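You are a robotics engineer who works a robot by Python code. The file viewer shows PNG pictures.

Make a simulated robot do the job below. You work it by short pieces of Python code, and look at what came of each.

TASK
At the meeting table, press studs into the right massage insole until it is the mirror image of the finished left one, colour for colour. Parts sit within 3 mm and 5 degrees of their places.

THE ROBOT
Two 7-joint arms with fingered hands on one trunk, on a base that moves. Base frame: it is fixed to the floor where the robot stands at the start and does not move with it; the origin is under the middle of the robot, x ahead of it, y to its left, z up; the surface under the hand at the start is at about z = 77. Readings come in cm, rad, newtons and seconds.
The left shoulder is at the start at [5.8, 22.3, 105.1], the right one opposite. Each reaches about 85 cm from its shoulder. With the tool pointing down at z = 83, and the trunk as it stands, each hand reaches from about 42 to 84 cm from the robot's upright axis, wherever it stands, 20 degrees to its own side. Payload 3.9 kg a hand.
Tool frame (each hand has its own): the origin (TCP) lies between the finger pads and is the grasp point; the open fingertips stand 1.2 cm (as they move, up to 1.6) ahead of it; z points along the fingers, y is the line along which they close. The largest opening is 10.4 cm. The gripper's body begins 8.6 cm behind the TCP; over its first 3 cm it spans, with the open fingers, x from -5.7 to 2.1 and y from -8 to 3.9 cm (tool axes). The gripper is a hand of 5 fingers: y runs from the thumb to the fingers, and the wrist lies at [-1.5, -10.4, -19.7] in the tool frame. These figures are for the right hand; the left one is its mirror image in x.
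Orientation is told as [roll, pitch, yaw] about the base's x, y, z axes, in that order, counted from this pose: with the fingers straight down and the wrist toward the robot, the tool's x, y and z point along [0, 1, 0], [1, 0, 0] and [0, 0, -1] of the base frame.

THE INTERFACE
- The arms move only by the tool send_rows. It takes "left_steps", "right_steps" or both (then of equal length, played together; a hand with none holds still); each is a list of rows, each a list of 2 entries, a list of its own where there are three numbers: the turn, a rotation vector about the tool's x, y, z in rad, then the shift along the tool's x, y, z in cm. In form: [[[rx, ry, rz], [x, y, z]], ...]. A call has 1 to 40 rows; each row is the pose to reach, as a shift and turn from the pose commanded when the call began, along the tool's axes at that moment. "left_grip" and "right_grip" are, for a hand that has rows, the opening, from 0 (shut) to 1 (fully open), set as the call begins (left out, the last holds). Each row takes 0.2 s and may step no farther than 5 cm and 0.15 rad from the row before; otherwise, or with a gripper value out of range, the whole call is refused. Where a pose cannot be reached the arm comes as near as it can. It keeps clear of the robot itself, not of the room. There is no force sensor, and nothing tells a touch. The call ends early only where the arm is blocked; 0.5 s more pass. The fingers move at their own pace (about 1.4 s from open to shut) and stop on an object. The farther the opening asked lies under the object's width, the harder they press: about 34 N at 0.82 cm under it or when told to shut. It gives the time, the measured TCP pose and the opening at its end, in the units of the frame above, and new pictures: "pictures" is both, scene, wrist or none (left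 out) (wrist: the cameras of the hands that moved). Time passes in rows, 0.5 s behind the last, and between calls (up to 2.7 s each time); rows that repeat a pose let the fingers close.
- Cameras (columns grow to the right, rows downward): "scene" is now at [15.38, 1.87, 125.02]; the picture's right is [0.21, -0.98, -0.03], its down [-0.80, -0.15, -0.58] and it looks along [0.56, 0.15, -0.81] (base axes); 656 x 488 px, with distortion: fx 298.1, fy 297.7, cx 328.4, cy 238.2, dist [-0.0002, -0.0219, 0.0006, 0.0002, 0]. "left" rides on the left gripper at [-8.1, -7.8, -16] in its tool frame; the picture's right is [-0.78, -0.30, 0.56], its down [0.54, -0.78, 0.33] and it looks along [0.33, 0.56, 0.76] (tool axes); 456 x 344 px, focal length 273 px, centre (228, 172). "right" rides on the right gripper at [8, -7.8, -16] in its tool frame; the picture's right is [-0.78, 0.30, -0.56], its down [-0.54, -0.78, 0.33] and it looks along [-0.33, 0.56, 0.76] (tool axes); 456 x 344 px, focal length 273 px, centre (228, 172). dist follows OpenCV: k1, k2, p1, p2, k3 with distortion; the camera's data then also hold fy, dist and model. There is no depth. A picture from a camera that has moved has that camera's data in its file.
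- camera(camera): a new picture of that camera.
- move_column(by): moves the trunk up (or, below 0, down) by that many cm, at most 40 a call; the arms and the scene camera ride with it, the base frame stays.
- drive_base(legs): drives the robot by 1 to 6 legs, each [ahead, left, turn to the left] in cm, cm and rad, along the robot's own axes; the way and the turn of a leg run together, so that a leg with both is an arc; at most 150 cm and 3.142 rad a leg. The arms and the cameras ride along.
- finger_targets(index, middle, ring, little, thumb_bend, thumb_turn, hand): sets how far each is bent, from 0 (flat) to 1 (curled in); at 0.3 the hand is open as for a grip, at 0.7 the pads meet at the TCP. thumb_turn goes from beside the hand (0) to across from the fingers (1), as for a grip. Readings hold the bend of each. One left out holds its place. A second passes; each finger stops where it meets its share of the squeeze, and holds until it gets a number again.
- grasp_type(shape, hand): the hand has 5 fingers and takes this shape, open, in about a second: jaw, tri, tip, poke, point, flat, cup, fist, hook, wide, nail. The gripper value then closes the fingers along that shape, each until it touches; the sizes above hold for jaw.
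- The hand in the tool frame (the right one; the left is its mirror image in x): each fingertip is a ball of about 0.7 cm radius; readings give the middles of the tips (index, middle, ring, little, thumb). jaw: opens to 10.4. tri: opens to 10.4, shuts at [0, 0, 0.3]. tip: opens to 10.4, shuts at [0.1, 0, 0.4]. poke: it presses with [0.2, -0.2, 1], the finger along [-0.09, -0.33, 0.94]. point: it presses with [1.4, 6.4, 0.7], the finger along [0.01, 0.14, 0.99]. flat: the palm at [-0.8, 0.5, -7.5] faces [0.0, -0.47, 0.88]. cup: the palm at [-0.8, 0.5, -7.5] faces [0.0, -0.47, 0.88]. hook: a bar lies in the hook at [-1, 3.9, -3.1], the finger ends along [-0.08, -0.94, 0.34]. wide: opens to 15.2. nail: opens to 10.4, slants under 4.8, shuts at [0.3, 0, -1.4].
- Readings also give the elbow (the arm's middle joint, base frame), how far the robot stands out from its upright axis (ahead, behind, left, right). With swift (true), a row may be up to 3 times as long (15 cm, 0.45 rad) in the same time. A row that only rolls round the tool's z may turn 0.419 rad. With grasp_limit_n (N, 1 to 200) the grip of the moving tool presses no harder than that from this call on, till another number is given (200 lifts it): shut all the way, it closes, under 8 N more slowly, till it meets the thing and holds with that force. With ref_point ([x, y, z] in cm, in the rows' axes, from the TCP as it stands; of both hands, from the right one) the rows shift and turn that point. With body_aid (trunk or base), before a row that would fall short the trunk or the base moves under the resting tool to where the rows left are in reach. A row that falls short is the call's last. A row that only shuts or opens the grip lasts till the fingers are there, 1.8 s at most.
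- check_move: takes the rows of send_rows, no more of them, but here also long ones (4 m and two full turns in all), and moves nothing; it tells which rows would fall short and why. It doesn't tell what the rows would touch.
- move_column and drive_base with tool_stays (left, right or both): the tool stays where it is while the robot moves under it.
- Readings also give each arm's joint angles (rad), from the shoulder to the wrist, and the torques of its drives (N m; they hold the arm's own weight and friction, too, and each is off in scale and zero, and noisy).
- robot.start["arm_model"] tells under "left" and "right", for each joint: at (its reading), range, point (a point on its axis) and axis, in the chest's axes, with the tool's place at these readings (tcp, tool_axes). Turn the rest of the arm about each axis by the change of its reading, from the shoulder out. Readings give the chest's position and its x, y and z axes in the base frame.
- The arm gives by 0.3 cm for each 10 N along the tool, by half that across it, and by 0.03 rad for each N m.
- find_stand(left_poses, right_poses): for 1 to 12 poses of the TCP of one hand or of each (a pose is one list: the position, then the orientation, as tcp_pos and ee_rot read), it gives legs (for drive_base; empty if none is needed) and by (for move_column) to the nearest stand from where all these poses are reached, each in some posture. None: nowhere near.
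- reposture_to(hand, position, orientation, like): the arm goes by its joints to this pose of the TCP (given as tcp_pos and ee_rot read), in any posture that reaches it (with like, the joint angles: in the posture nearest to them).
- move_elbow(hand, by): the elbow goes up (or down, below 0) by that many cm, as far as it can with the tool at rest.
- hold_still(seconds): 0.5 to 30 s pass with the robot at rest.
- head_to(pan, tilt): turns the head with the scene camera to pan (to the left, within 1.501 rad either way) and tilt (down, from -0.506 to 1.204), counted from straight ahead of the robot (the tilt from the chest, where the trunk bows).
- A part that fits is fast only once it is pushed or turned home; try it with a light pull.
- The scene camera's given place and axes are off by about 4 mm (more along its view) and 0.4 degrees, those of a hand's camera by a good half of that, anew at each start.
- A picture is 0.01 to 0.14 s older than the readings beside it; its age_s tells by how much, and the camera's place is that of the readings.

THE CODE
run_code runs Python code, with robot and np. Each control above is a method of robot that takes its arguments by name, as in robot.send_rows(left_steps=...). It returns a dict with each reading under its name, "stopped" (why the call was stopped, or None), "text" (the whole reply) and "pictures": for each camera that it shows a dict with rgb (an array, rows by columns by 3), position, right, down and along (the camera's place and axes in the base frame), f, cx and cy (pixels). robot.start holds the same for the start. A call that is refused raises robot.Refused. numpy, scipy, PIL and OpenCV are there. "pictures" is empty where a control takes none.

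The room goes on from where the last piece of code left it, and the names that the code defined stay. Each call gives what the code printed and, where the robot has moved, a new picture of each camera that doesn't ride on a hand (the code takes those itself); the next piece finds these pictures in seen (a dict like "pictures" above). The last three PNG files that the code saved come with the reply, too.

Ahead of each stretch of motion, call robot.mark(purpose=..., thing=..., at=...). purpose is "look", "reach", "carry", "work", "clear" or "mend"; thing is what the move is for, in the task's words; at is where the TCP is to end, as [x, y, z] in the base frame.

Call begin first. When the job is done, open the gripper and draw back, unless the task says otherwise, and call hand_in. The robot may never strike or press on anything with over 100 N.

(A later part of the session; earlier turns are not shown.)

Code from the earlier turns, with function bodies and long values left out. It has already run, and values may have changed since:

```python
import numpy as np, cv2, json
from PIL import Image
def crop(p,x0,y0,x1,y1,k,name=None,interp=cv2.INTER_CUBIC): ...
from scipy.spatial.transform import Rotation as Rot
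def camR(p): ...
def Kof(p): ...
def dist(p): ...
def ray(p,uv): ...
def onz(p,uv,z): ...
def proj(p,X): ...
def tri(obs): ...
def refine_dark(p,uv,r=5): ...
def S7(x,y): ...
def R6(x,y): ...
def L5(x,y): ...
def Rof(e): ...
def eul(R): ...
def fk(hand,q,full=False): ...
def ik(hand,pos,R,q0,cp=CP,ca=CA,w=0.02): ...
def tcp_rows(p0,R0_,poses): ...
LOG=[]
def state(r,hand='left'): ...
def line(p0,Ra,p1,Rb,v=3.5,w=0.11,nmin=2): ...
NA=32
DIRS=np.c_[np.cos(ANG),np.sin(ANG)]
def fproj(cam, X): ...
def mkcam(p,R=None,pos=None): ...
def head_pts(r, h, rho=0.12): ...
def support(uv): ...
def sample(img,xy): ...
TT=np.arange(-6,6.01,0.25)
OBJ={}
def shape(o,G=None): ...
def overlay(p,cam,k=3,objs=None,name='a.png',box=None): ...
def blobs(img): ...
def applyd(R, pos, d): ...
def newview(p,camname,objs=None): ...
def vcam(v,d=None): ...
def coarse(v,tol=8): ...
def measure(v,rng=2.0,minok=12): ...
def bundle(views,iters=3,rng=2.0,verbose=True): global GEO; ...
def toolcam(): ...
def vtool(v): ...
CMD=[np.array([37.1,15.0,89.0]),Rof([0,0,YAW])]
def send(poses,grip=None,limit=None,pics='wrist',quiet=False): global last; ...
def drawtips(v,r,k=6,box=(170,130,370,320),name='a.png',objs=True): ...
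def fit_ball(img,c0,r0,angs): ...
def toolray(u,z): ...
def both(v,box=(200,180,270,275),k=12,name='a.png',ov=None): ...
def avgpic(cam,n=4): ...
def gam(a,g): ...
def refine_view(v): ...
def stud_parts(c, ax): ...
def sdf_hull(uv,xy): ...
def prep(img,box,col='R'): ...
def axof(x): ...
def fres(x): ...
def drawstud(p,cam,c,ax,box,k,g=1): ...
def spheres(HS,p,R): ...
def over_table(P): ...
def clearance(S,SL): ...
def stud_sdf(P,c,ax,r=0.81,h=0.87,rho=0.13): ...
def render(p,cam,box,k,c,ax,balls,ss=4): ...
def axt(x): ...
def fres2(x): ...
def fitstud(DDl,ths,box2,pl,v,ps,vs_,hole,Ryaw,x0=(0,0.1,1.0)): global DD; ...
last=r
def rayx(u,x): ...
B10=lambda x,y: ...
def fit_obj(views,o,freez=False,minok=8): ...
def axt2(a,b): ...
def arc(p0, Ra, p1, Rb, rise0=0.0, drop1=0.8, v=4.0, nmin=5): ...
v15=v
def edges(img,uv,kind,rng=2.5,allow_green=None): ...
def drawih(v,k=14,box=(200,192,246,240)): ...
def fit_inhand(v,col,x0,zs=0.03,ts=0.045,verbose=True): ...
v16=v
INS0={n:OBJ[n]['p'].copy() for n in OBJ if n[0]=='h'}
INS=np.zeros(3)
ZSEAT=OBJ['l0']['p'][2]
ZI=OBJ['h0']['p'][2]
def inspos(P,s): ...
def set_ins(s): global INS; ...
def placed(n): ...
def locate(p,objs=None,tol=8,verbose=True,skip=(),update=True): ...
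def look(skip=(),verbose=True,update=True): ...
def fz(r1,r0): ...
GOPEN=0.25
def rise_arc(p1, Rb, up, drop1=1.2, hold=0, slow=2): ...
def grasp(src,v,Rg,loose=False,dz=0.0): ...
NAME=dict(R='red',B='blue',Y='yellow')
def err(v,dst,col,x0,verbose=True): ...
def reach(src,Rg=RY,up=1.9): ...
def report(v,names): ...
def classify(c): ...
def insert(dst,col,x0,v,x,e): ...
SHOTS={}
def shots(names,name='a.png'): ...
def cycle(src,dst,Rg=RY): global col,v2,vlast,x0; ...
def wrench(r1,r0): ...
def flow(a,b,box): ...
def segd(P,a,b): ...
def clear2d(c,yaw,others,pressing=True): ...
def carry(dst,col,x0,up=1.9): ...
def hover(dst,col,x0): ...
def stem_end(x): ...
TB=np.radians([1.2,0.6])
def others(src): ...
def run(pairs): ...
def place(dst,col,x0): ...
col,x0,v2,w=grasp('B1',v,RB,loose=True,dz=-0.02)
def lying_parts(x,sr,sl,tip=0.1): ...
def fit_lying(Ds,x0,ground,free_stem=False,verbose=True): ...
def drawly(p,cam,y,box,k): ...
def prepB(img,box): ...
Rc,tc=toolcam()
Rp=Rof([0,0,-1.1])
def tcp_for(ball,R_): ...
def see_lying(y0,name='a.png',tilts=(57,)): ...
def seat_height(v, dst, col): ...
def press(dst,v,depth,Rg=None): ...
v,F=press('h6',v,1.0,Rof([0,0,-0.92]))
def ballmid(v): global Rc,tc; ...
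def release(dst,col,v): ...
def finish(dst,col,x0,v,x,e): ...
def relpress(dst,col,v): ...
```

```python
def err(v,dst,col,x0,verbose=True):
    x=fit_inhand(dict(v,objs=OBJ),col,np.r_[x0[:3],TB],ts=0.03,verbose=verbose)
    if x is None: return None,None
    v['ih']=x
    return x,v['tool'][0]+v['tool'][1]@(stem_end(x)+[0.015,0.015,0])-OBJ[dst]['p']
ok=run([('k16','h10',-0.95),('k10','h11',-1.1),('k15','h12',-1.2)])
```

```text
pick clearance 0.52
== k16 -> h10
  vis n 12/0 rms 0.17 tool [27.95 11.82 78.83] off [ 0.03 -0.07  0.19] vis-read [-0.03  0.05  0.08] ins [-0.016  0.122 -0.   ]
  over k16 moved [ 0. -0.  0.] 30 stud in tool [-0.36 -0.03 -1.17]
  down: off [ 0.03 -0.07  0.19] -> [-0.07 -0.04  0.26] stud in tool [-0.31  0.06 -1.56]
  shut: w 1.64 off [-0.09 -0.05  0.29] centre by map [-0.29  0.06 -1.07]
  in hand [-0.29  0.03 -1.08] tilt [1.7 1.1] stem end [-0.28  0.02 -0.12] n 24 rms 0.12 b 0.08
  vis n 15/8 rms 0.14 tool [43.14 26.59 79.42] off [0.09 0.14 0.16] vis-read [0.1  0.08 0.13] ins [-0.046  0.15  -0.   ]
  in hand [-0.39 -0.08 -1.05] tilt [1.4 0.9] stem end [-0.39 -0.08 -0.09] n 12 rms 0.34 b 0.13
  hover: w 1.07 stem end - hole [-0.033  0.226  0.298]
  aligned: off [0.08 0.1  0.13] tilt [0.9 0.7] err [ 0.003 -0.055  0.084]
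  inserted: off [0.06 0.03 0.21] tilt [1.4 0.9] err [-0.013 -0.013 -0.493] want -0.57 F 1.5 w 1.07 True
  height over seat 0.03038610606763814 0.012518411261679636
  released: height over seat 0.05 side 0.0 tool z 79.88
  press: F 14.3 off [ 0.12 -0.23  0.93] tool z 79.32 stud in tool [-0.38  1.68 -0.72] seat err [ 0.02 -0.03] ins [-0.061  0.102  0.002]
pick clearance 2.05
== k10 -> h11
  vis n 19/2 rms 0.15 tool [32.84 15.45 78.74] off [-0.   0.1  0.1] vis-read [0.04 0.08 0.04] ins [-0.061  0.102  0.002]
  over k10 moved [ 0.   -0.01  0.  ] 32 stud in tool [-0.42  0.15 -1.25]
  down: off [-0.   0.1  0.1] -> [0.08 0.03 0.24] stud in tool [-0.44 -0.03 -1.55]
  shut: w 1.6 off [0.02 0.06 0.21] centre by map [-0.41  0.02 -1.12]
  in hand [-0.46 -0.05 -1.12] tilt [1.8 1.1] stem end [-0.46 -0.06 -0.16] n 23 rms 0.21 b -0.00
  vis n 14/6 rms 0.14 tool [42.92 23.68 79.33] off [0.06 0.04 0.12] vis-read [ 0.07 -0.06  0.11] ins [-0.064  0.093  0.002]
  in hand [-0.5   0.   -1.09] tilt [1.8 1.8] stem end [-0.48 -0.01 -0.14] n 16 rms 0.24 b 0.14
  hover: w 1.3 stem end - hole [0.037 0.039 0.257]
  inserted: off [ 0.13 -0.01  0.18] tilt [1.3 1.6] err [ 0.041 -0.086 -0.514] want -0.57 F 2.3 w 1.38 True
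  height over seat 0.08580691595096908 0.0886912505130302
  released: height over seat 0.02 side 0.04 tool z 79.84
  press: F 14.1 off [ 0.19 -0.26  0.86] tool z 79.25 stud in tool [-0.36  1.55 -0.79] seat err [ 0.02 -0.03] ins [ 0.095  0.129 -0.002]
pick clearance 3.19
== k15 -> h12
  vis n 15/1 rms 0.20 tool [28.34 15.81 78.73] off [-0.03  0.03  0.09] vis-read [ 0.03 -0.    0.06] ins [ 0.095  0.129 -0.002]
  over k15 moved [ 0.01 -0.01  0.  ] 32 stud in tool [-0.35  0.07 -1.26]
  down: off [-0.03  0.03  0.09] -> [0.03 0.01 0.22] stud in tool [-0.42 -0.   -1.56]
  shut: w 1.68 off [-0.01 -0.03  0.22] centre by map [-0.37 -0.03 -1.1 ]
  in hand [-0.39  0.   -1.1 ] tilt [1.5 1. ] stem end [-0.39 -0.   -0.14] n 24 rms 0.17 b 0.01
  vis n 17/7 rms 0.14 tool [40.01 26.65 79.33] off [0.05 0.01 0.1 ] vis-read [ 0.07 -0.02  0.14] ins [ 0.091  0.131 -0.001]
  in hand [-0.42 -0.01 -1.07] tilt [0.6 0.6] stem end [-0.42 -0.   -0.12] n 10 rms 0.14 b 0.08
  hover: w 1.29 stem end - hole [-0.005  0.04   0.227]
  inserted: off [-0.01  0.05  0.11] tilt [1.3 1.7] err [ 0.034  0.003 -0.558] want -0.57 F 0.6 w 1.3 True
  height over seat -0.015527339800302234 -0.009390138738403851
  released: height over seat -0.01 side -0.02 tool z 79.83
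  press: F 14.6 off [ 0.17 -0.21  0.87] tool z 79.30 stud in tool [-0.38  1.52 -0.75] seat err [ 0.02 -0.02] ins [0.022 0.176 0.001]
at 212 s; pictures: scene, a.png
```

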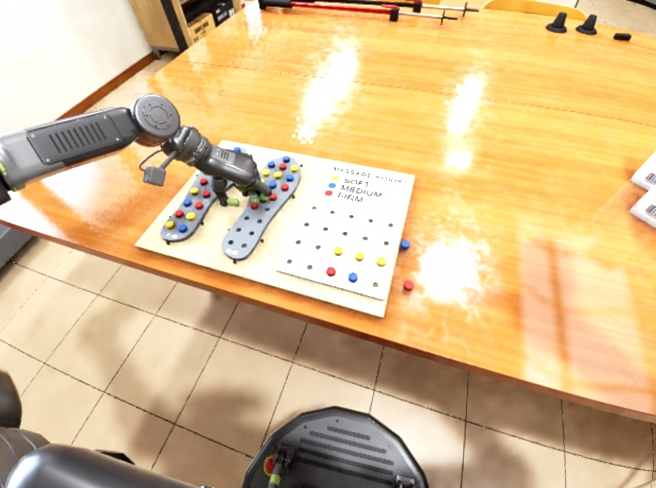

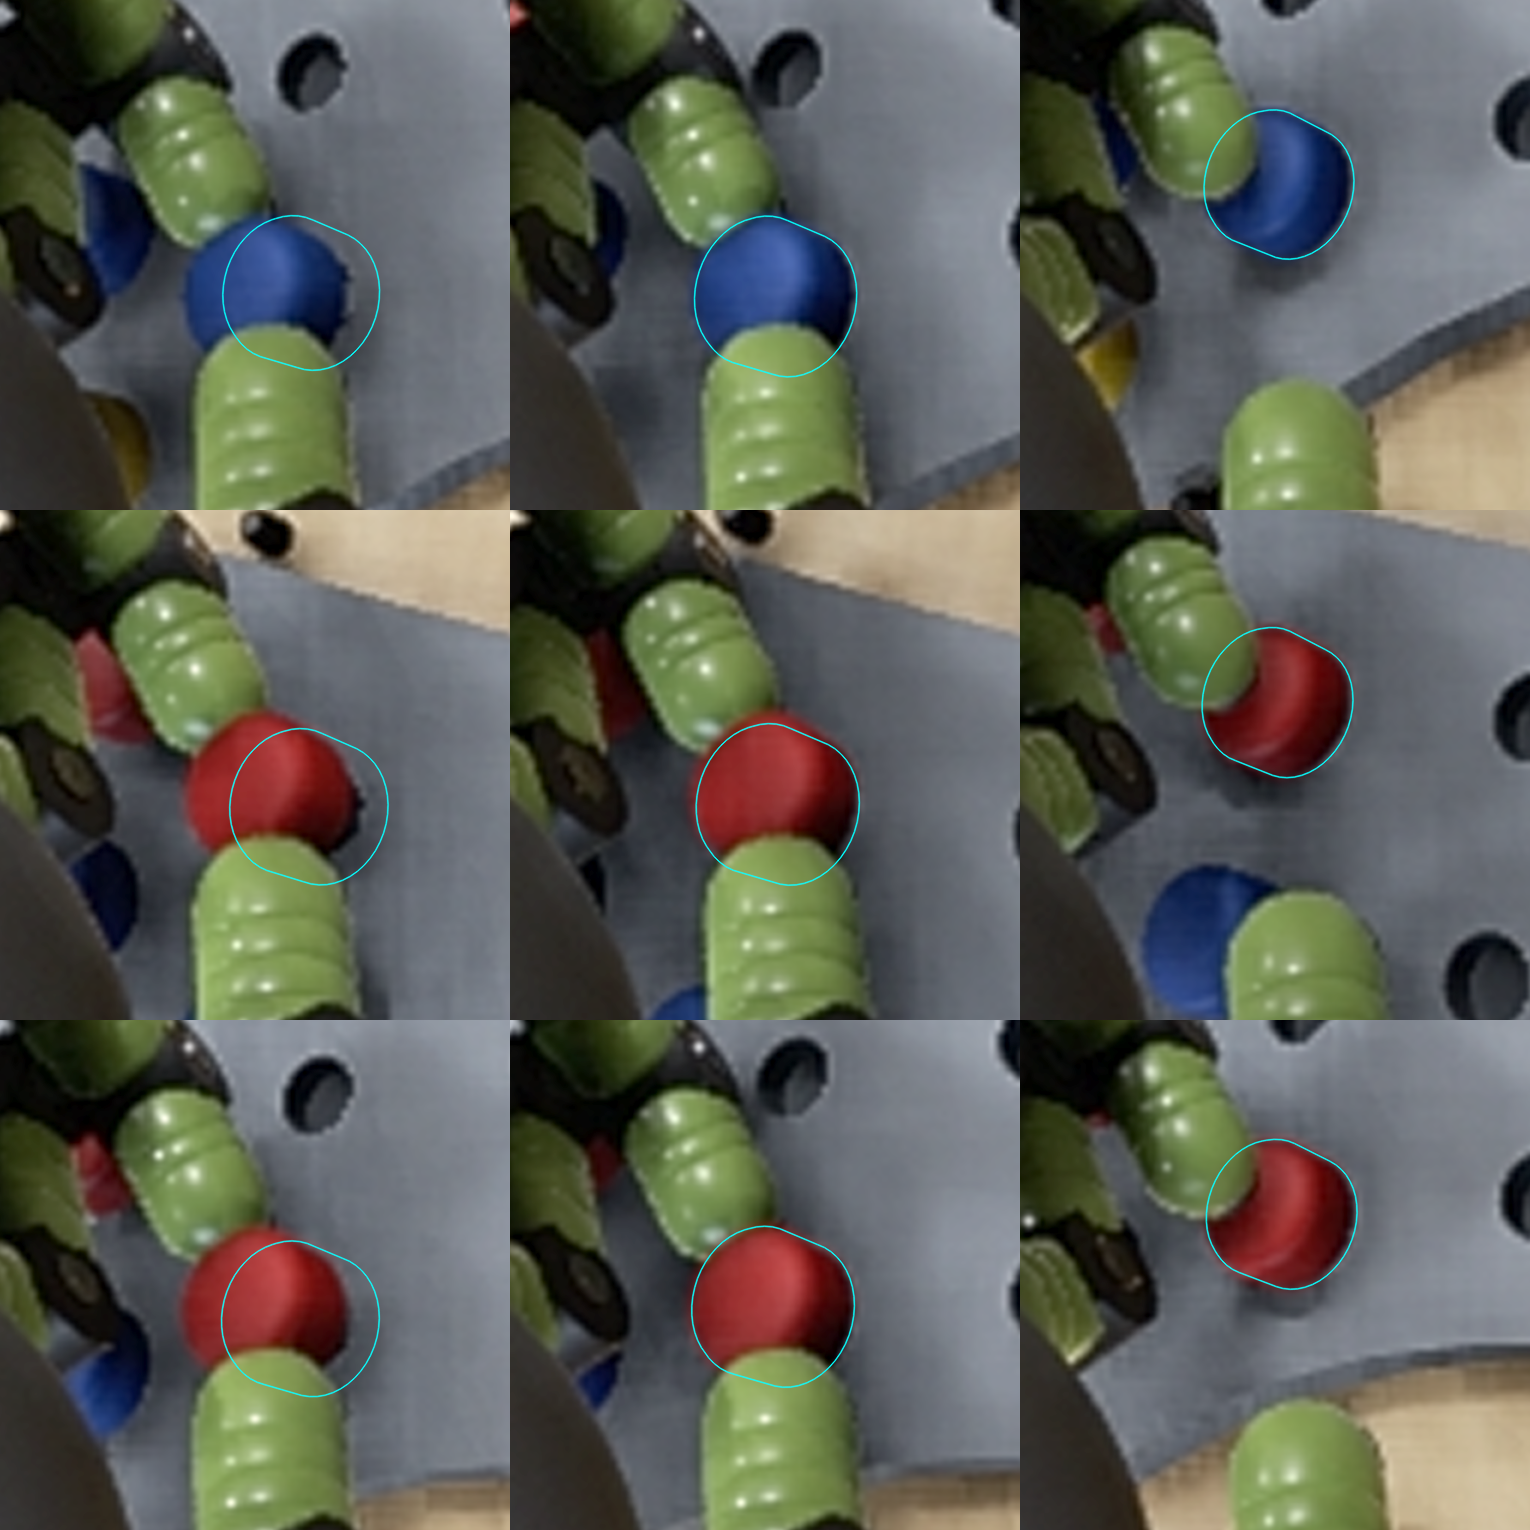

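```python
ok=run([('k12','h13',-0.95),('k17','h14',-0.95),('k18','h15',-0.9)])
```

```text
pick clearance 0.97
== k12 -> h13
  vis n 13/0 rms 0.17 tool [31.9   7.35 78.79] off [-0.08 -0.09  0.15] vis-read [ 0.04 -0.03  0.06] ins [0.022 0.176 0.001]
  over k12 moved [ 0.   -0.01  0.  ] 29 stud in tool [-0.28  0.02 -1.2 ]
  down: off [-0.08 -0.09  0.15] -> [-0.04 -0.08  0.19] stud in tool [-0.37 -0.01 -1.61]
  shut: w 1.29 off [-0.06 -0.15  0.28] centre by map [-0.31 -0.05 -1.06]
  in hand [-0.33 -0.02 -1.06] tilt [1.3 1.4] stem end [-0.31 -0.02 -0.1 ] n 24 rms 0.24 b -0.05
  vis n 15/5 rms 0.14 tool [39.52 23.94 79.34] off [0.05 0.05 0.07] vis-read [-0.05  0.04  0.19] ins [0.034 0.153 0.001]
  in hand [-0.32  0.03 -1.04] tilt [1.2 0.8] stem end [-0.32  0.03 -0.08] n 12 rms 0.34 b 0.20
  hover: w 1.21 stem end - hole [0.044 0.086 0.205]
  inserted: off [0.1  0.   0.36] tilt [1.6 1.2] err [ 0.146 -0.08  -0.284] want -0.57 F 5.0 w 1.24 False
  height over seat None None
CHECK insert
at 221 s; pictures: scene, a.png
```

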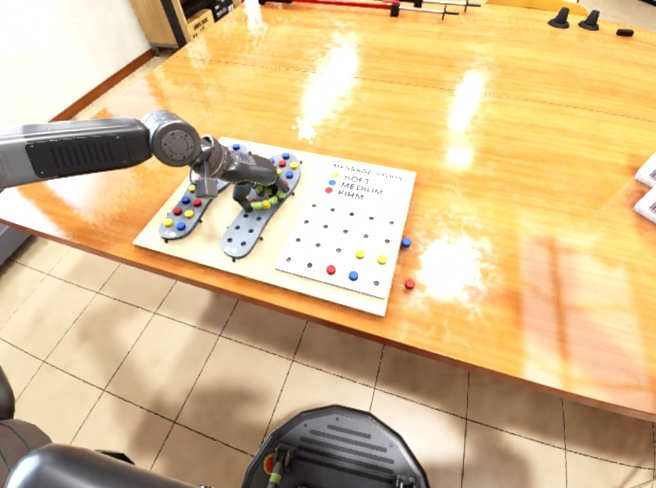

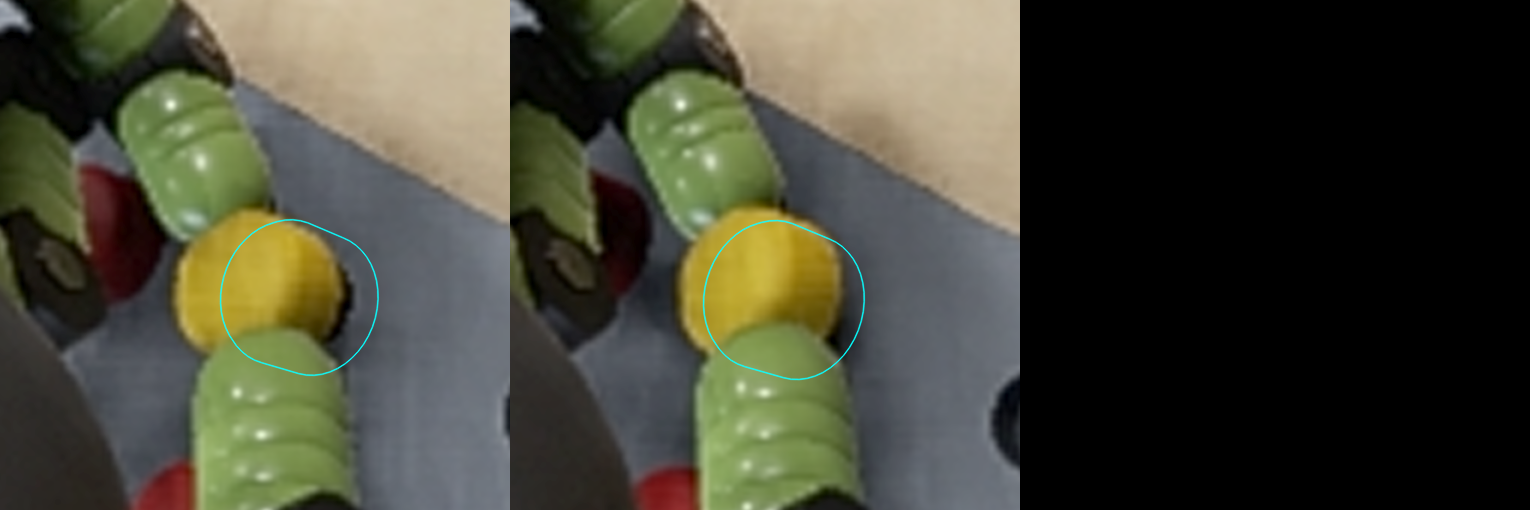

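```python
a,b=SHOTS['h13']
for nm,box in dict(index=(206,186,219,204),DIP=(198,166,212,182),thumb=(216,229,234,254),stud=(208,204,238,224),thumbjoint=(225,255,245,275),knuckle=(180,200,193,226)).items():
    print(nm,flow(a,b,box))
for k in range(2):
    v=look(skip=('h13',));x,e=err(v,'h13','Y',x0);print(e.round(3))
print(a['tool'][0],eul(a['tool'][1]),b['tool'][0],eul(b['tool'][1]),a['INS'],b['INS'],LOG[-2][0],LOG[-1][0],LOG[-2][2]['chest position'],LOG[-1][2]['chest position'],wrench(LOG[-1][2],LOG[-2][2]))
ps_=avgpic('scene',2);vS=newview(ps_,'scene');coarse(vS);refine_view(vS);u=fproj(vcam(vS),OBJ['h13']['p']).astype(int)
Image.fromarray(np.hstack([gam(crop(w['p'],195,185,250,245,11),.7) for w in (a,b)]+[cv2.resize(crop(ps_,u[0]-14,u[1]-19,u[0]+14,u[1]+11,22),(616,660))])).save('a.png')
```

```text
index (array([-0.22, -0.11]), 0.97)
DIP (array([ 0.03, -0.08]), 0.99)
thumb (array([-0.98, -0.49]), 0.92)
stud (array([-1.06, -0.64]), 0.94)
thumbjoint (array([-0.57, -0.56]), 0.96)
knuckle (array([-0.08, -0.05]), 1.0)
  vis n 14/5 rms 0.13 tool [39.53 23.8  78.85] off [0.1  0.   0.36] vis-read [0.12 0.   0.19] ins [0.026 0.138 0.   ]
  in hand [-0.29  0.12 -1.03] tilt [1.3 0.9] stem end [-0.29  0.12 -0.08] n 7 rms 0.13 b 0.01
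[ 0.147 -0.088 -0.284]
  vis n 14/5 rms 0.13 tool [39.53 23.8  78.85] off [0.1  0.   0.36] vis-read [0.12 0.   0.19] ins [0.026 0.138 0.   ]
  in hand [-0.28  0.12 -1.03] tilt [1.3 0.7] stem end [-0.28  0.12 -0.08] n 6 rms 0.12 b 0.01
[ 0.145 -0.082 -0.285]
[39.52175188 23.93746897 79.33782241] [-0.00149385  0.0040793  -0.87671876] [39.52924555 23.8011666  78.85345521] [ 3.96552991e-04  1.19249041e-03 -8.76576526e-01] [0.03401441 0.15294287 0.00079288] [0.02578294 0.14009158 0.00051146] [39.473618   23.88284691 79.26738037] [39.42942065 23.79731975 78.49247899] [-10.69, -0.13, 105.41] [-10.76, -0.02, 105.36] (array([ 0.  ,  3.28,  5.91,  0.42, -0.08]), 'y 7.1 x 1.3')
at 221 s; pictures: a.png
```

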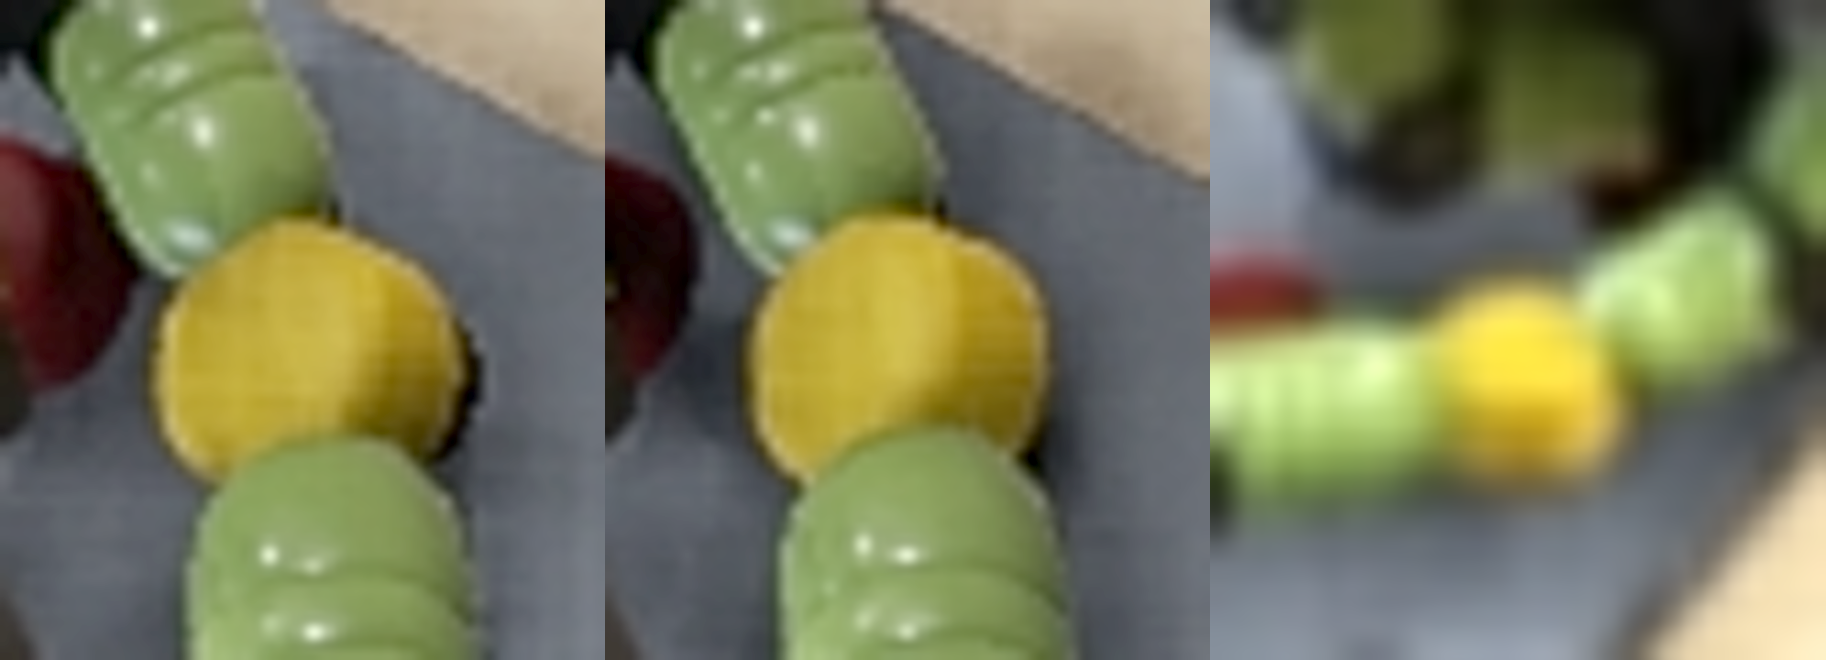

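```python
robot.mark(purpose='mend',thing='yellow stud standing on the rim of its hole',at=[39.4,23.85,78.5])
Rg=CMD[1];r=send([(CMD[0]+[0,0,0.4],Rg),(CMD[0]+[-0.07,0.04,0.75],Rg)],quiet=True,pics=None)
v=look(skip=('h13',));x,e=err(v,'h13','Y',x0);print(e.round(3))
im=v['p']['rgb'];print(im[217,206:242].tolist())
x2=fit_inhand(dict(v,objs=OBJ),'Y',x0,ts=0.15)
Image.fromarray(np.hstack([drawih(v,18),gam(crop(v['p'],200,192,246,240,18),.7)])).save('a.png')
```

```text
vis n 15/5 rms 0.13 tool [39.34 23.87 79.31] off [-0.02  0.03  0.07] vis-read [-0.1   0.    0.08] ins [0.024 0.149 0.   ]
  in hand [-0.31  0.04 -1.04] tilt [ 1.8 -0. ] stem end [-0.32  0.03 -0.08] n 15 rms 0.25 b 0.29
[-0.12   0.023  0.178]
[[32, 35, 39], [35, 33, 30], [59, 48, 19], [145, 125, 57], [167, 141, 41], [170, 142, 29], [167, 140, 23], [172, 145, 26], [180, 153, 31], [184, 157, 33], [190, 162, 37], [189, 162, 37], [186, 159, 35], [187, 161, 37], [189, 162, 38], [195, 169, 44], [198, 172, 48], [198, 173, 50], [197, 171, 51], [192, 164, 45], [182, 153, 37], [167, 137, 25], [150, 118, 13], [133, 102, 4], [131, 101, 8], [131, 101, 11], [130, 100, 10], [128, 99, 10], [124, 96, 14], [127, 105, 45], [82, 70, 43], [56, 54, 52], [59, 62, 68], [58, 62, 69], [59, 64, 70], [65, 70, 77]]
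  in hand [-0.3   0.05 -1.04] tilt [-0.7 -1.6] stem end [-0.34  0.08 -0.08] n 14 rms 0.26 b 0.25
at 222 s; pictures: scene, a.png
```

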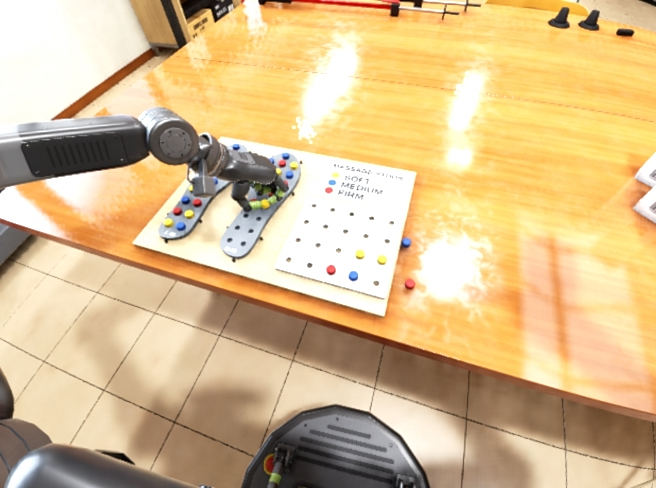

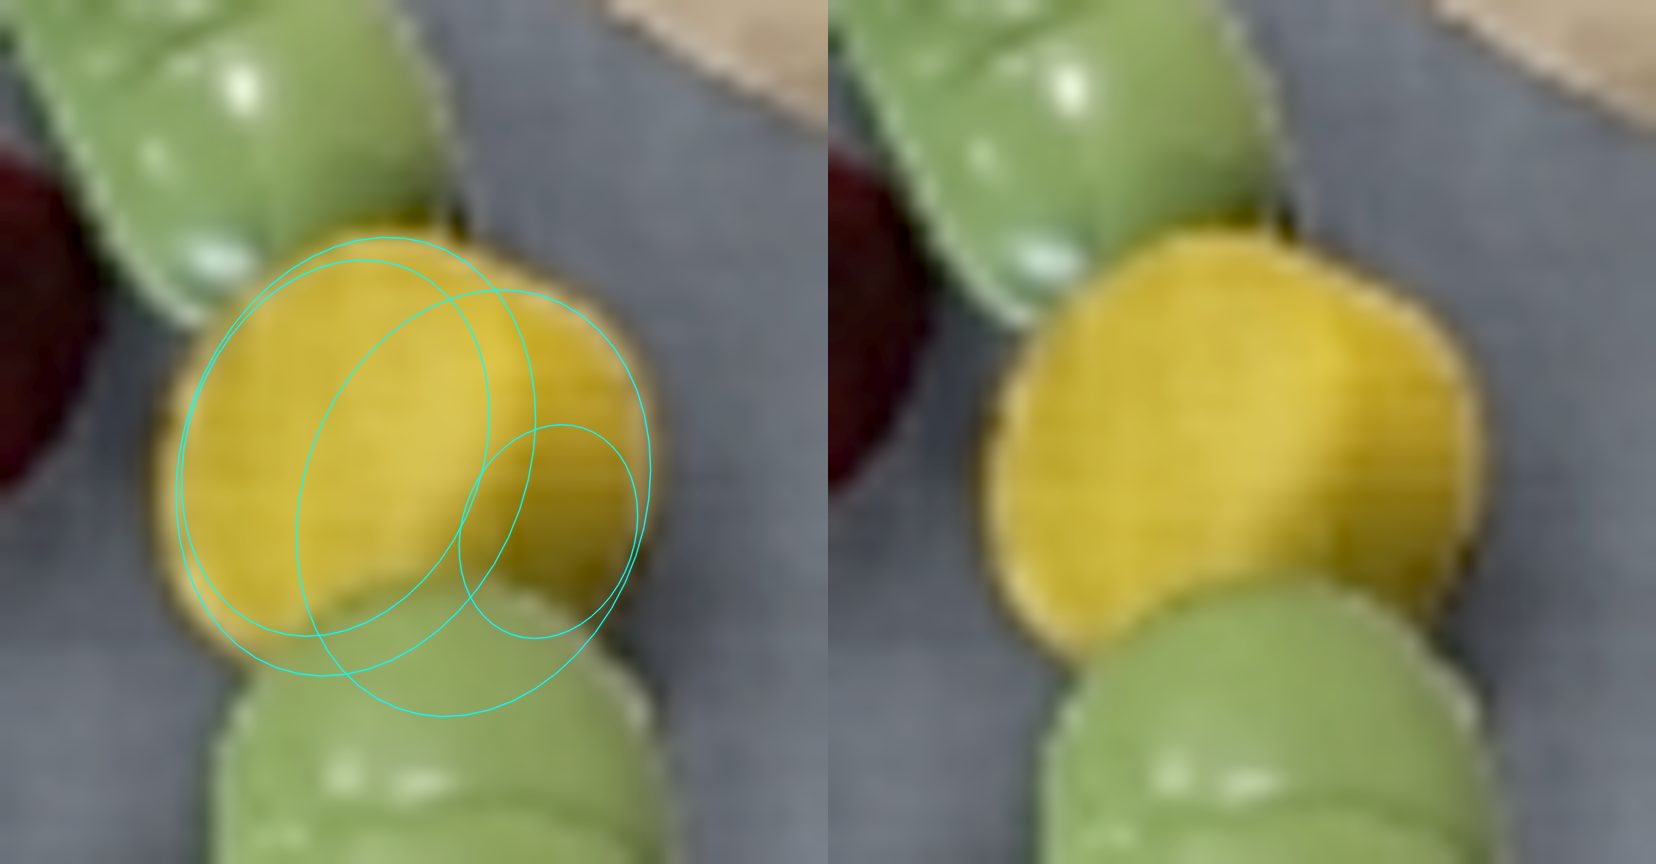

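```python
DARK_OK=False
def edges(img,uv,kind,rng=2.5,allow_green=None):
    h,i=support(uv); P=uv[i]
    xy=P[:,None,:]+TT[None,:,None]*DIRS[:,None,:]
    c=sample(img,xy)
    if kind=='K':
        lum=c.mean(2);bg=np.median(lum[:,TT>=3.0]);ins=lum<0.68*bg
    else: ins=classify(c)[kind]
    out=np.zeros(NA);ok=np.zeros(NA,bool);H,W=img.shape[:2]
    for a in range(NA):
        if not(3<P[a,0]<W-4 and 3<P[a,1]<H-4): continue
        k=np.where(ins[a,:-1]&~ins[a,1:])[0]; k=k[np.abs(TT[k])<=rng]
        if len(k)==0: continue
        k=k[np.abs(TT[k]).argmin()]
        if k<6 or k+9>=len(TT): continue
        ci=c[a,k-5:k-2].mean(0);co=c[a,k+6:k+9].mean(0)
        if not ins[a,k-4] or ins[a,k+7]: continue
        green=co[1]>co[0]*1.02 and co[1]>1.25*co[2]
        if green:
            if allow_green is None or not allow_green[a]: continue
        elif co.max()<60 and not(allow_green is not None and co.max()>25): continue
        if kind=='K' and (ci.max()-ci.min()>45 or co.max()-co.min()>50): continue
        d=co-ci
        if d@d<35**2: continue
        s=(c[a,k-4:k+8]-ci)@d/(d@d)
        j=np.where((s[:-1]<0.5)&(s[1:]>=0.5))[0]
        if len(j)==0: continue
        j=j[0]; out[a]=h[a]+TT[k-4+j]+0.25*(0.5-s[j])/(s[j+1]-s[j]); ok[a]=True
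    return out,ok
def insert(dst,col,x0,v,x,e):
    Rg=CMD[1];drift=lambda v:0.45*(np.array([0.06,-0.02])-v['off'][:2])
    for k in range(3):
        if np.hypot(*e[:2])<=(0.05 if k==0 else 0.075) and (k>0 or np.hypot(*drift(v))<0.03): break
        r=send([(CMD[0]+np.r_[-e[:2]-drift(v),min(0,0.11-e[2])],Rg)],quiet=True,pics=None)
        v=look(skip=(dst,),verbose=False);x,e=err(v,dst,col,x0,False)
        print('  aligned: off',v['off'].round(2),'tilt',np.degrees(x[3:]).round(1),'err',e.round(3))
    dz=max(-e[2]-0.57,ZI-0.74-v['tool'][0][2]);want=e[2]+dz
    robot.mark(purpose='work',thing=NAME[col]+' stud, pressed into the right insole',at=(CMD[0]+[0,0,dz]).round(1).tolist())
    p0=CMD[0].copy();d=np.r_[-e[:2]-drift(v)*0.7,0];r0=last
    r=send([(p0+d+[0,0,z],Rg) for z in (min(0,0.07-e[2]),-e[2]+want*0.4,dz)],quiet=True,pics=None)
    v=look(skip=(dst,),verbose=False);x,e=err(v,dst,col,x0,False)
    if x is None: return v,None,None,False
    F=fz(r,r0);good=e[2]<-0.37 and np.hypot(*e[:2])<0.15 and np.abs(x[3:]).max()<0.12 and F<4
    print('  inserted: off',v['off'].round(2),'tilt',np.degrees(x[3:]).round(1),'err',e.round(3),'want %.2f F %.1f'%(want,F),'w',r['left_gripper_width'],good)
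    return v,x,e,good
def seat_height(v,dst,col):
    o=dict(kind=col,grp='ps',p=np.r_[OBJ[dst]['p'][:2],ZSEAT]);pk,n_,e_=fit_obj([v],o,minok=6)
    if pk is None: return None,None
    d=pk-vcam(v)[1];hdir=d[:2]/np.linalg.norm(d[:2]);k=np.linalg.norm(d[:2])/-d[2];dl=(pk-o['p'])[:2]
    return dl@hdir/k,dl[0]*hdir[1]-dl[1]*hdir[0]
x0=np.r_[-0.33,0.02,-1.07,0,0]
v,ok=finish('h13','Y',x0,*hover('h13','Y',x0));shots(['h13'])
```

```text
vis n 15/5 rms 0.13 tool [39.34 23.87 79.31] off [-0.02  0.03  0.07] vis-read [-0.1   0.    0.08] ins [0.023 0.15  0.   ]
  in hand [-0.32  0.02 -1.07] tilt [1.6 0.3] stem end [-0.33  0.01 -0.12] n 19 rms 0.20 b 0.30
  hover: w 1.2 stem end - hole [-0.136  0.028  0.216]
  aligned: off [0.08 0.01 0.14] tilt [2.7 1.6] err [0.049 0.028 0.177]
  inserted: off [0.12 0.03 0.38] tilt [ 1.4 -0.4] err [ 0.192  0.033 -0.325] want -0.57 F 5.4 w 1.32 False
  height over seat None None
CHECK insert
at 224 s; pictures: scene, a.png
```

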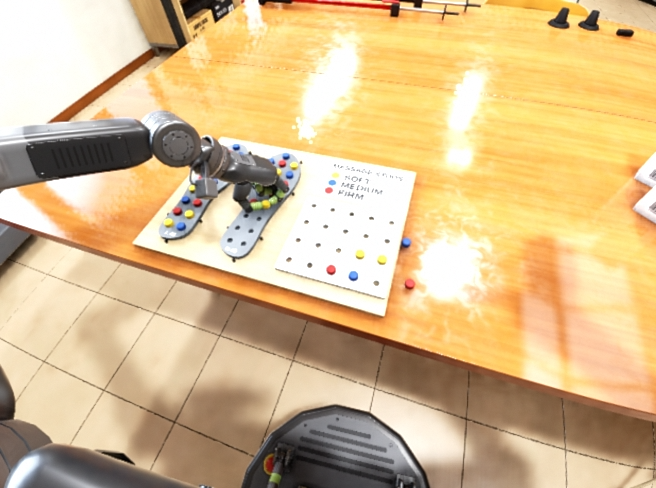

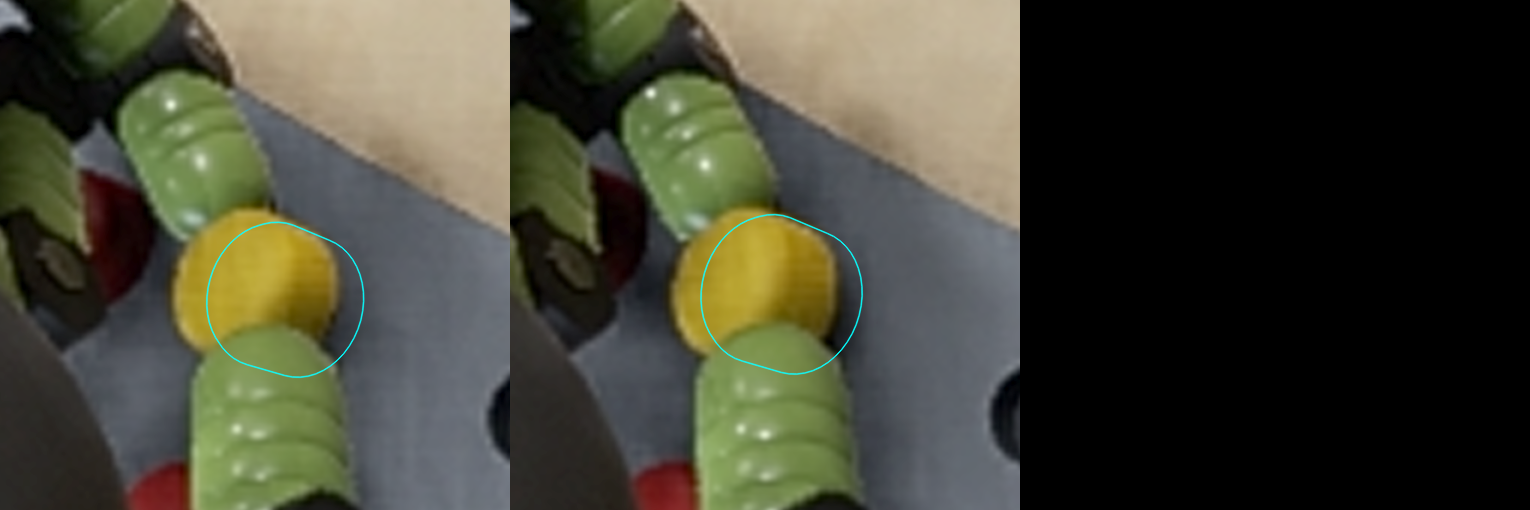

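```python
import inspect
v=look(skip=('h13',),update=False)
p=v['p']
a=cv2.resize(p['rgb'][160:270,165:285],None,fx=8,fy=8,interpolation=cv2.INTER_CUBIC)
Image.fromarray(gam(a,0.8)).save('a.png')
b=overlay(p,vcam(v),8,name=None,box=(165,160,285,270))
Image.fromarray(gam(b,0.8)).save('b.png')
Image.fromarray(cv2.resize(p['rgb'],None,fx=2,fy=2,interpolation=cv2.INTER_CUBIC)).save('c.png')
print(last['left_fingertips'],last['left_gripper_width'],last['left_tcp_pos'],last['left_ee_rot'])
print(OBJ['h13'],INS0['h13'])
```

```text
vis n 14/5 rms 0.13 tool [39.54 23.84 78.77] off [0.12 0.03 0.38] vis-read [-0.07  0.06  0.11] ins [0.025 0.134 0.001]
[[-0.28, 1.28, -1.44], [0.9, -0.29, -5.75], [2.49, -0.54, -6.42], [3.59, -0.56, -6.94], [-0.38, -1.37, -1.56]] 1.32 [39.61, 23.78, 78.66] [0.001, 0.001, -0.876]
{'kind': 'K', 'grp': 'ih', 'p': array([39.26248225, 23.60418231, 79.2137852 ])} [39.23631551 23.47359215 79.2137852 ]
at 224 s; pictures: a.png, b.png, c.png
```

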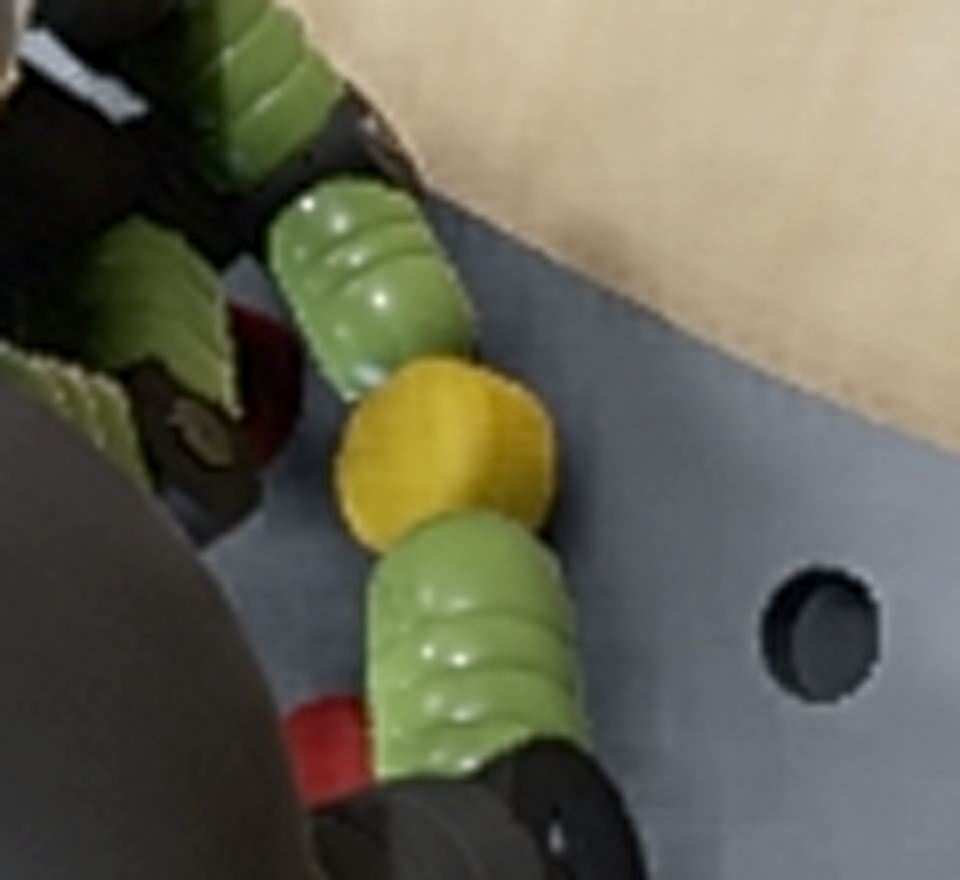

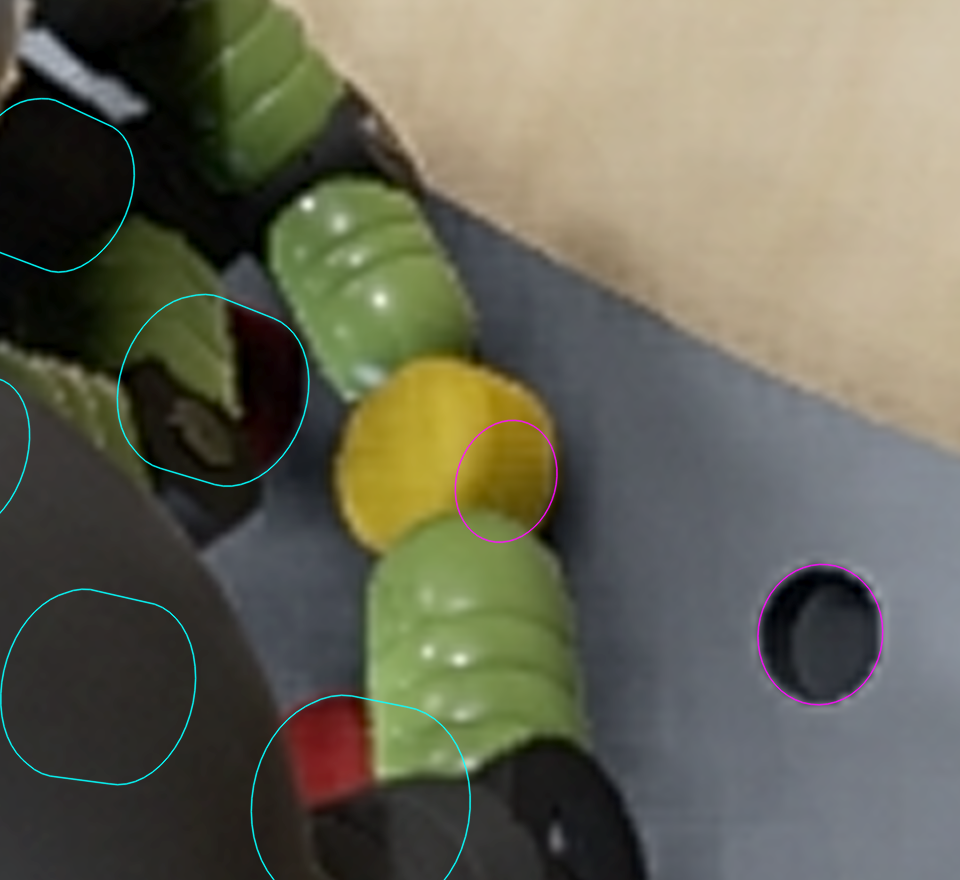

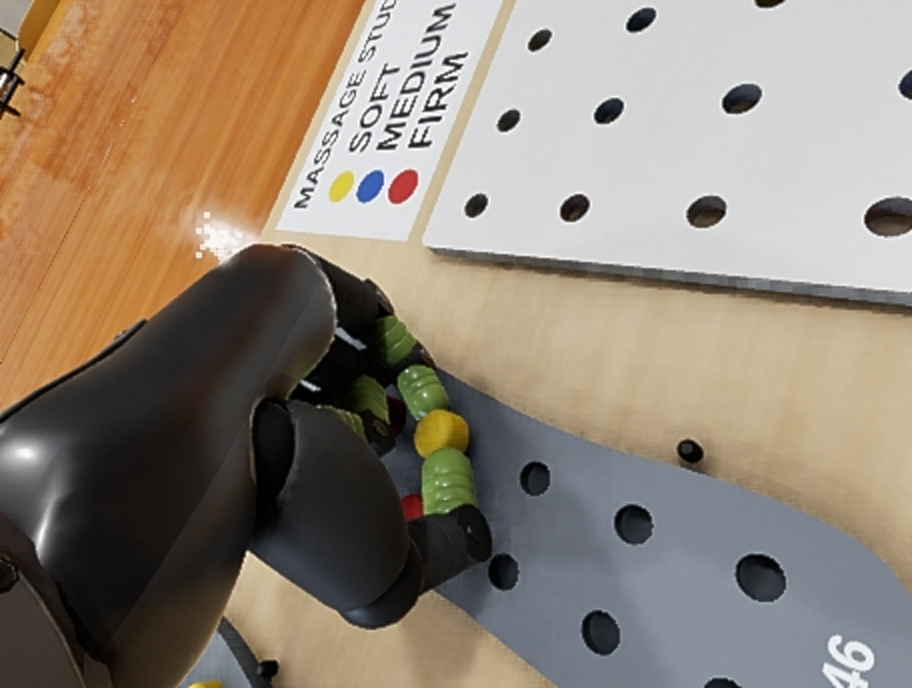

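```python
for i,(p_,R_,r_) in enumerate(LOG[-32:]):
    print(i-32,'t %.0f'%r_['time_s'],'cmd',p_.round(2),'read-cmd',(np.array(r_['left_tcp_pos'])-p_).round(2),'rot',r_['left_ee_rot'],'w',r_['left_gripper_width'],'idx',r_['left_fingertips'][0],'th',r_['left_fingertips'][4])
for n in ['h9','h10','h11','h12','h13','h14','h15','h16']: print(n,OBJ[n]['p'].round(2))
ims=[]
for n in ['h9','h10','h11','h12']:
    w=SHOTS[n][-1];uv=fproj(vcam(w),inspos(INS0['h13'],w['INS'])[None])[0];u0,v0=np.round(uv).astype(int)
    im=overlay(w['p'],vcam(w),8,objs={'h':dict(kind='K',grp='ih',p=inspos(INS0['h13'],w['INS']))},name=None,box=(u0-18,v0-18,u0+18,v0+18))
    print(n,uv,im.shape)
    if im.shape[:2]==(288,288): ims.append(im)
Image.fromarray(gam(np.hstack(ims),0.7)).save('a.png')
```

```text
-32 t 173 cmd [46.04 28.06 79.76] read-cmd [-0.07 -0.05  0.04] rot [0.001, 0.0, 0.658] w 2.59 idx [-0.14, 2.02, -1.31] th [-0.27, -2.08, -1.51]
-31 t 175 cmd [44.62 26.74 78.34] read-cmd [0.02 0.26 0.87] rot [-0.008, -0.016, 0.661] w 2.74 idx [-0.26, 1.9, -1.62] th [-0.27, -2.08, -1.51]
-30 t 180 cmd [27.92 11.89 78.64] read-cmd [ 0.06 -0.12  0.11] rot [0.0, 0.003, -0.952] w 2.67 idx [-0.15, 2.06, -1.41] th [-0.27, -2.08, -1.51]
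-29 t 181 cmd [27.93 11.9  78.17] read-cmd [-0.12 -0.01  0.17] rot [0.002, 0.001, -0.952] w 2.74 idx [-0.27, 1.97, -1.37] th [-0.27, -2.08, -1.51]
-28 t 181 cmd [27.93 11.9  78.17] read-cmd [-0.14 -0.03  0.19] rot [0.002, 0.001, -0.952] w 1.64 idx [-0.36, 1.36, -1.43] th [-0.21, -1.59, -1.48]
-27 t 184 cmd [43.05 26.45 79.26] read-cmd [-0.01  0.06  0.03] rot [0.0, 0.007, -1.338] w 1.07 idx [-0.32, 1.25, -1.33] th [-0.28, -1.5, -1.44]
-26 t 185 cmd [43.08 26.23 79.08] read-cmd [ 0.06  0.09 -0.01] rot [0.0, -0.003, -1.344] w 1.07 idx [-0.32, 1.25, -1.33] th [-0.28, -1.5, -1.44]
-25 t 186 cmd [43.08 26.28 78.42] read-cmd [-0.05  0.09  0.06] rot [0.001, -0.003, -1.344] w 1.07 idx [-0.32, 1.25, -1.33] th [-0.28, -1.5, -1.44]
-24 t 188 cmd [43.08 26.28 79.76] read-cmd [-0.07 -0.05  0.08] rot [0.001, -0.001, -1.344] w 2.57 idx [-0.25, 2.02, -1.33] th [-0.27, -2.02, -1.53]
-23 t 189 cmd [42.65 28.23 78.39] read-cmd [ 0.12 -0.21  0.79] rot [0.006, -0.016, -1.344] w 2.7 idx [-0.31, 1.9, -1.58] th [-0.24, -2.02, -1.46]
-22 t 192 cmd [32.84 15.35 78.64] read-cmd [-0.04  0.02  0.06] rot [0.001, -0.003, -1.099] w 2.66 idx [-0.21, 2.07, -1.28] th [-0.16, -2.15, -1.46]
-21 t 193 cmd [32.87 15.28 78.21] read-cmd [0.12 0.02 0.09] rot [0.002, -0.005, -1.099] w 2.68 idx [-0.18, 1.94, -1.38] th [-0.16, -2.15, -1.46]
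-20 t 194 cmd [32.87 15.28 78.21] read-cmd [0.03 0.18 0.19] rot [0.001, -0.003, -1.099] w 1.6 idx [-0.32, 1.33, -1.41] th [-0.2, -1.7, -1.46]
-19 t 196 cmd [42.86 23.64 79.21] read-cmd [-0.01  0.1   0.01] rot [-0.003, 0.001, -1.061] w 1.3 idx [-0.32, 1.33, -1.41] th [-0.31, -1.51, -1.64]
-18 t 197 cmd [42.82 23.6  78.38] read-cmd [ 0.12 -0.03 -0.04] rot [-0.001, 0.003, -1.058] w 1.38 idx [-0.41, 1.21, -1.37] th [-0.31, -1.51, -1.64]
-17 t 200 cmd [42.82 23.6  79.76] read-cmd [-0.07  0.02 -0.04] rot [-0.001, 0.0, -1.06] w 2.67 idx [-0.18, 2.06, -1.28] th [-0.24, -2.08, -1.5]
-16 t 201 cmd [42.   25.22 78.39] read-cmd [ 0.09 -0.29  0.66] rot [0.0, -0.015, -1.057] w 2.72 idx [-0.36, 1.9, -1.56] th [-0.24, -2.08, -1.5]
-15 t 204 cmd [28.37 15.78 78.64] read-cmd [-0.06  0.03  0.03] rot [-0.004, 0.005, -1.2] w 2.71 idx [-0.3, 2.0, -1.36] th [-0.24, -2.08, -1.5]
-14 t 204 cmd [28.41 15.75 78.21] read-cmd [0.01 0.08 0.05] rot [-0.003, 0.004, -1.2] w 2.74 idx [-0.3, 2.0, -1.36] th [-0.24, -2.08, -1.5]
-13 t 205 cmd [28.41 15.75 78.21] read-cmd [-0.03  0.03  0.06] rot [-0.001, 0.002, -1.198] w 1.68 idx [-0.25, 1.41, -1.43] th [-0.2, -1.6, -1.45]
-12 t 208 cmd [39.96 26.64 79.23] read-cmd [-0.02  0.03 -0.04] rot [0.001, 0.004, -1.301] w 1.29 idx [-0.39, 1.31, -1.39] th [-0.28, -1.5, -1.46]
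-11 t 208 cmd [39.97 26.6  78.43] read-cmd [-0.12  0.01  0.08] rot [0.003, 0.004, -1.302] w 1.3 idx [-0.39, 1.31, -1.39] th [-0.28, -1.5, -1.46]
-10 t 211 cmd [39.97 26.6  79.76] read-cmd [-0.12  0.16  0.08] rot [0.003, 0.004, -1.302] w 2.62 idx [-0.22, 2.04, -1.28] th [-0.33, -2.14, -1.49]
-9 t 212 cmd [39.35 28.29 78.43] read-cmd [ 0.13 -0.19  0.69] rot [0.006, -0.011, -1.3] w 2.8 idx [-0.28, 1.88, -1.63] th [-0.33, -2.14, -1.49]
-8 t 216 cmd [31.98  7.44 78.64] read-cmd [-0.12 -0.06  0.09] rot [-0.004, -0.001, -0.951] w 2.72 idx [-0.23, 2.09, -1.42] th [-0.33, -2.14, -1.49]
-7 t 216 cmd [32.04  7.45 78.19] read-cmd [-0.04 -0.04  0.03] rot [-0.004, -0.002, -0.951] w 2.74 idx [-0.16, 1.95, -1.41] th [-0.33, -2.14, -1.49]
-6 t 217 cmd [32.04  7.45 78.19] read-cmd [-0.06 -0.08  0.19] rot [-0.004, -0.003, -0.949] w 1.29 idx [-0.33, 1.24, -1.29] th [-0.19, -1.63, -1.41]
-5 t 220 cmd [39.47 23.88 79.27] read-cmd [ 0.1   0.02 -0.12] rot [-0.002, 0.006, -0.875] w 1.21 idx [-0.39, 1.29, -1.42] th [-0.24, -1.51, -1.49]
-4 t 221 cmd [39.43 23.8  78.49] read-cmd [-0.02  0.    0.17] rot [-0.001, 0.004, -0.875] w 1.24 idx [-0.39, 1.29, -1.42] th [-0.33, -1.38, -1.6]
-3 t 222 cmd [39.36 23.84 79.24] read-cmd [ 0.08  0.03 -0.01] rot [-0.001, 0.006, -0.877] w 1.2 idx [-0.39, 1.29, -1.42] th [-0.29, -1.39, -1.54]
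-2 t 223 cmd [39.46 23.83 79.14] read-cmd [-0.04  0.11  0.03] rot [-0.001, 0.006, -0.875] w 1.2 idx [-0.39, 1.29, -1.42] th [-0.29, -1.39, -1.54]
-1 t 224 cmd [39.42 23.81 78.39] read-cmd [ 0.19 -0.03  0.27] rot [0.001, 0.001, -0.876] w 1.32 idx [-0.28, 1.28, -1.44] th [-0.38, -1.37, -1.56]
h9 [45.71 21.76 80.06]
h10 [42.86 26.33 80.06]
h11 [42.56 23.45 80.06]
h12 [39.56 26.48 80.06]
h13 [39.26 23.6  79.21]
h14 [36.31 27.05 79.21]
h15 [36.01 24.17 79.21]
h16 [33.14 27.56 79.21]
h9 [303.82074987 249.2151134 ] (288, 288, 3)
h10 [261.89393634 152.04091069] (288, 288, 3)
h11 [265.24106268 204.03834614] (288, 288, 3)
h12 [226.40362646 167.36230333] (288, 288, 3)
at 224 s; pictures: a.png
```

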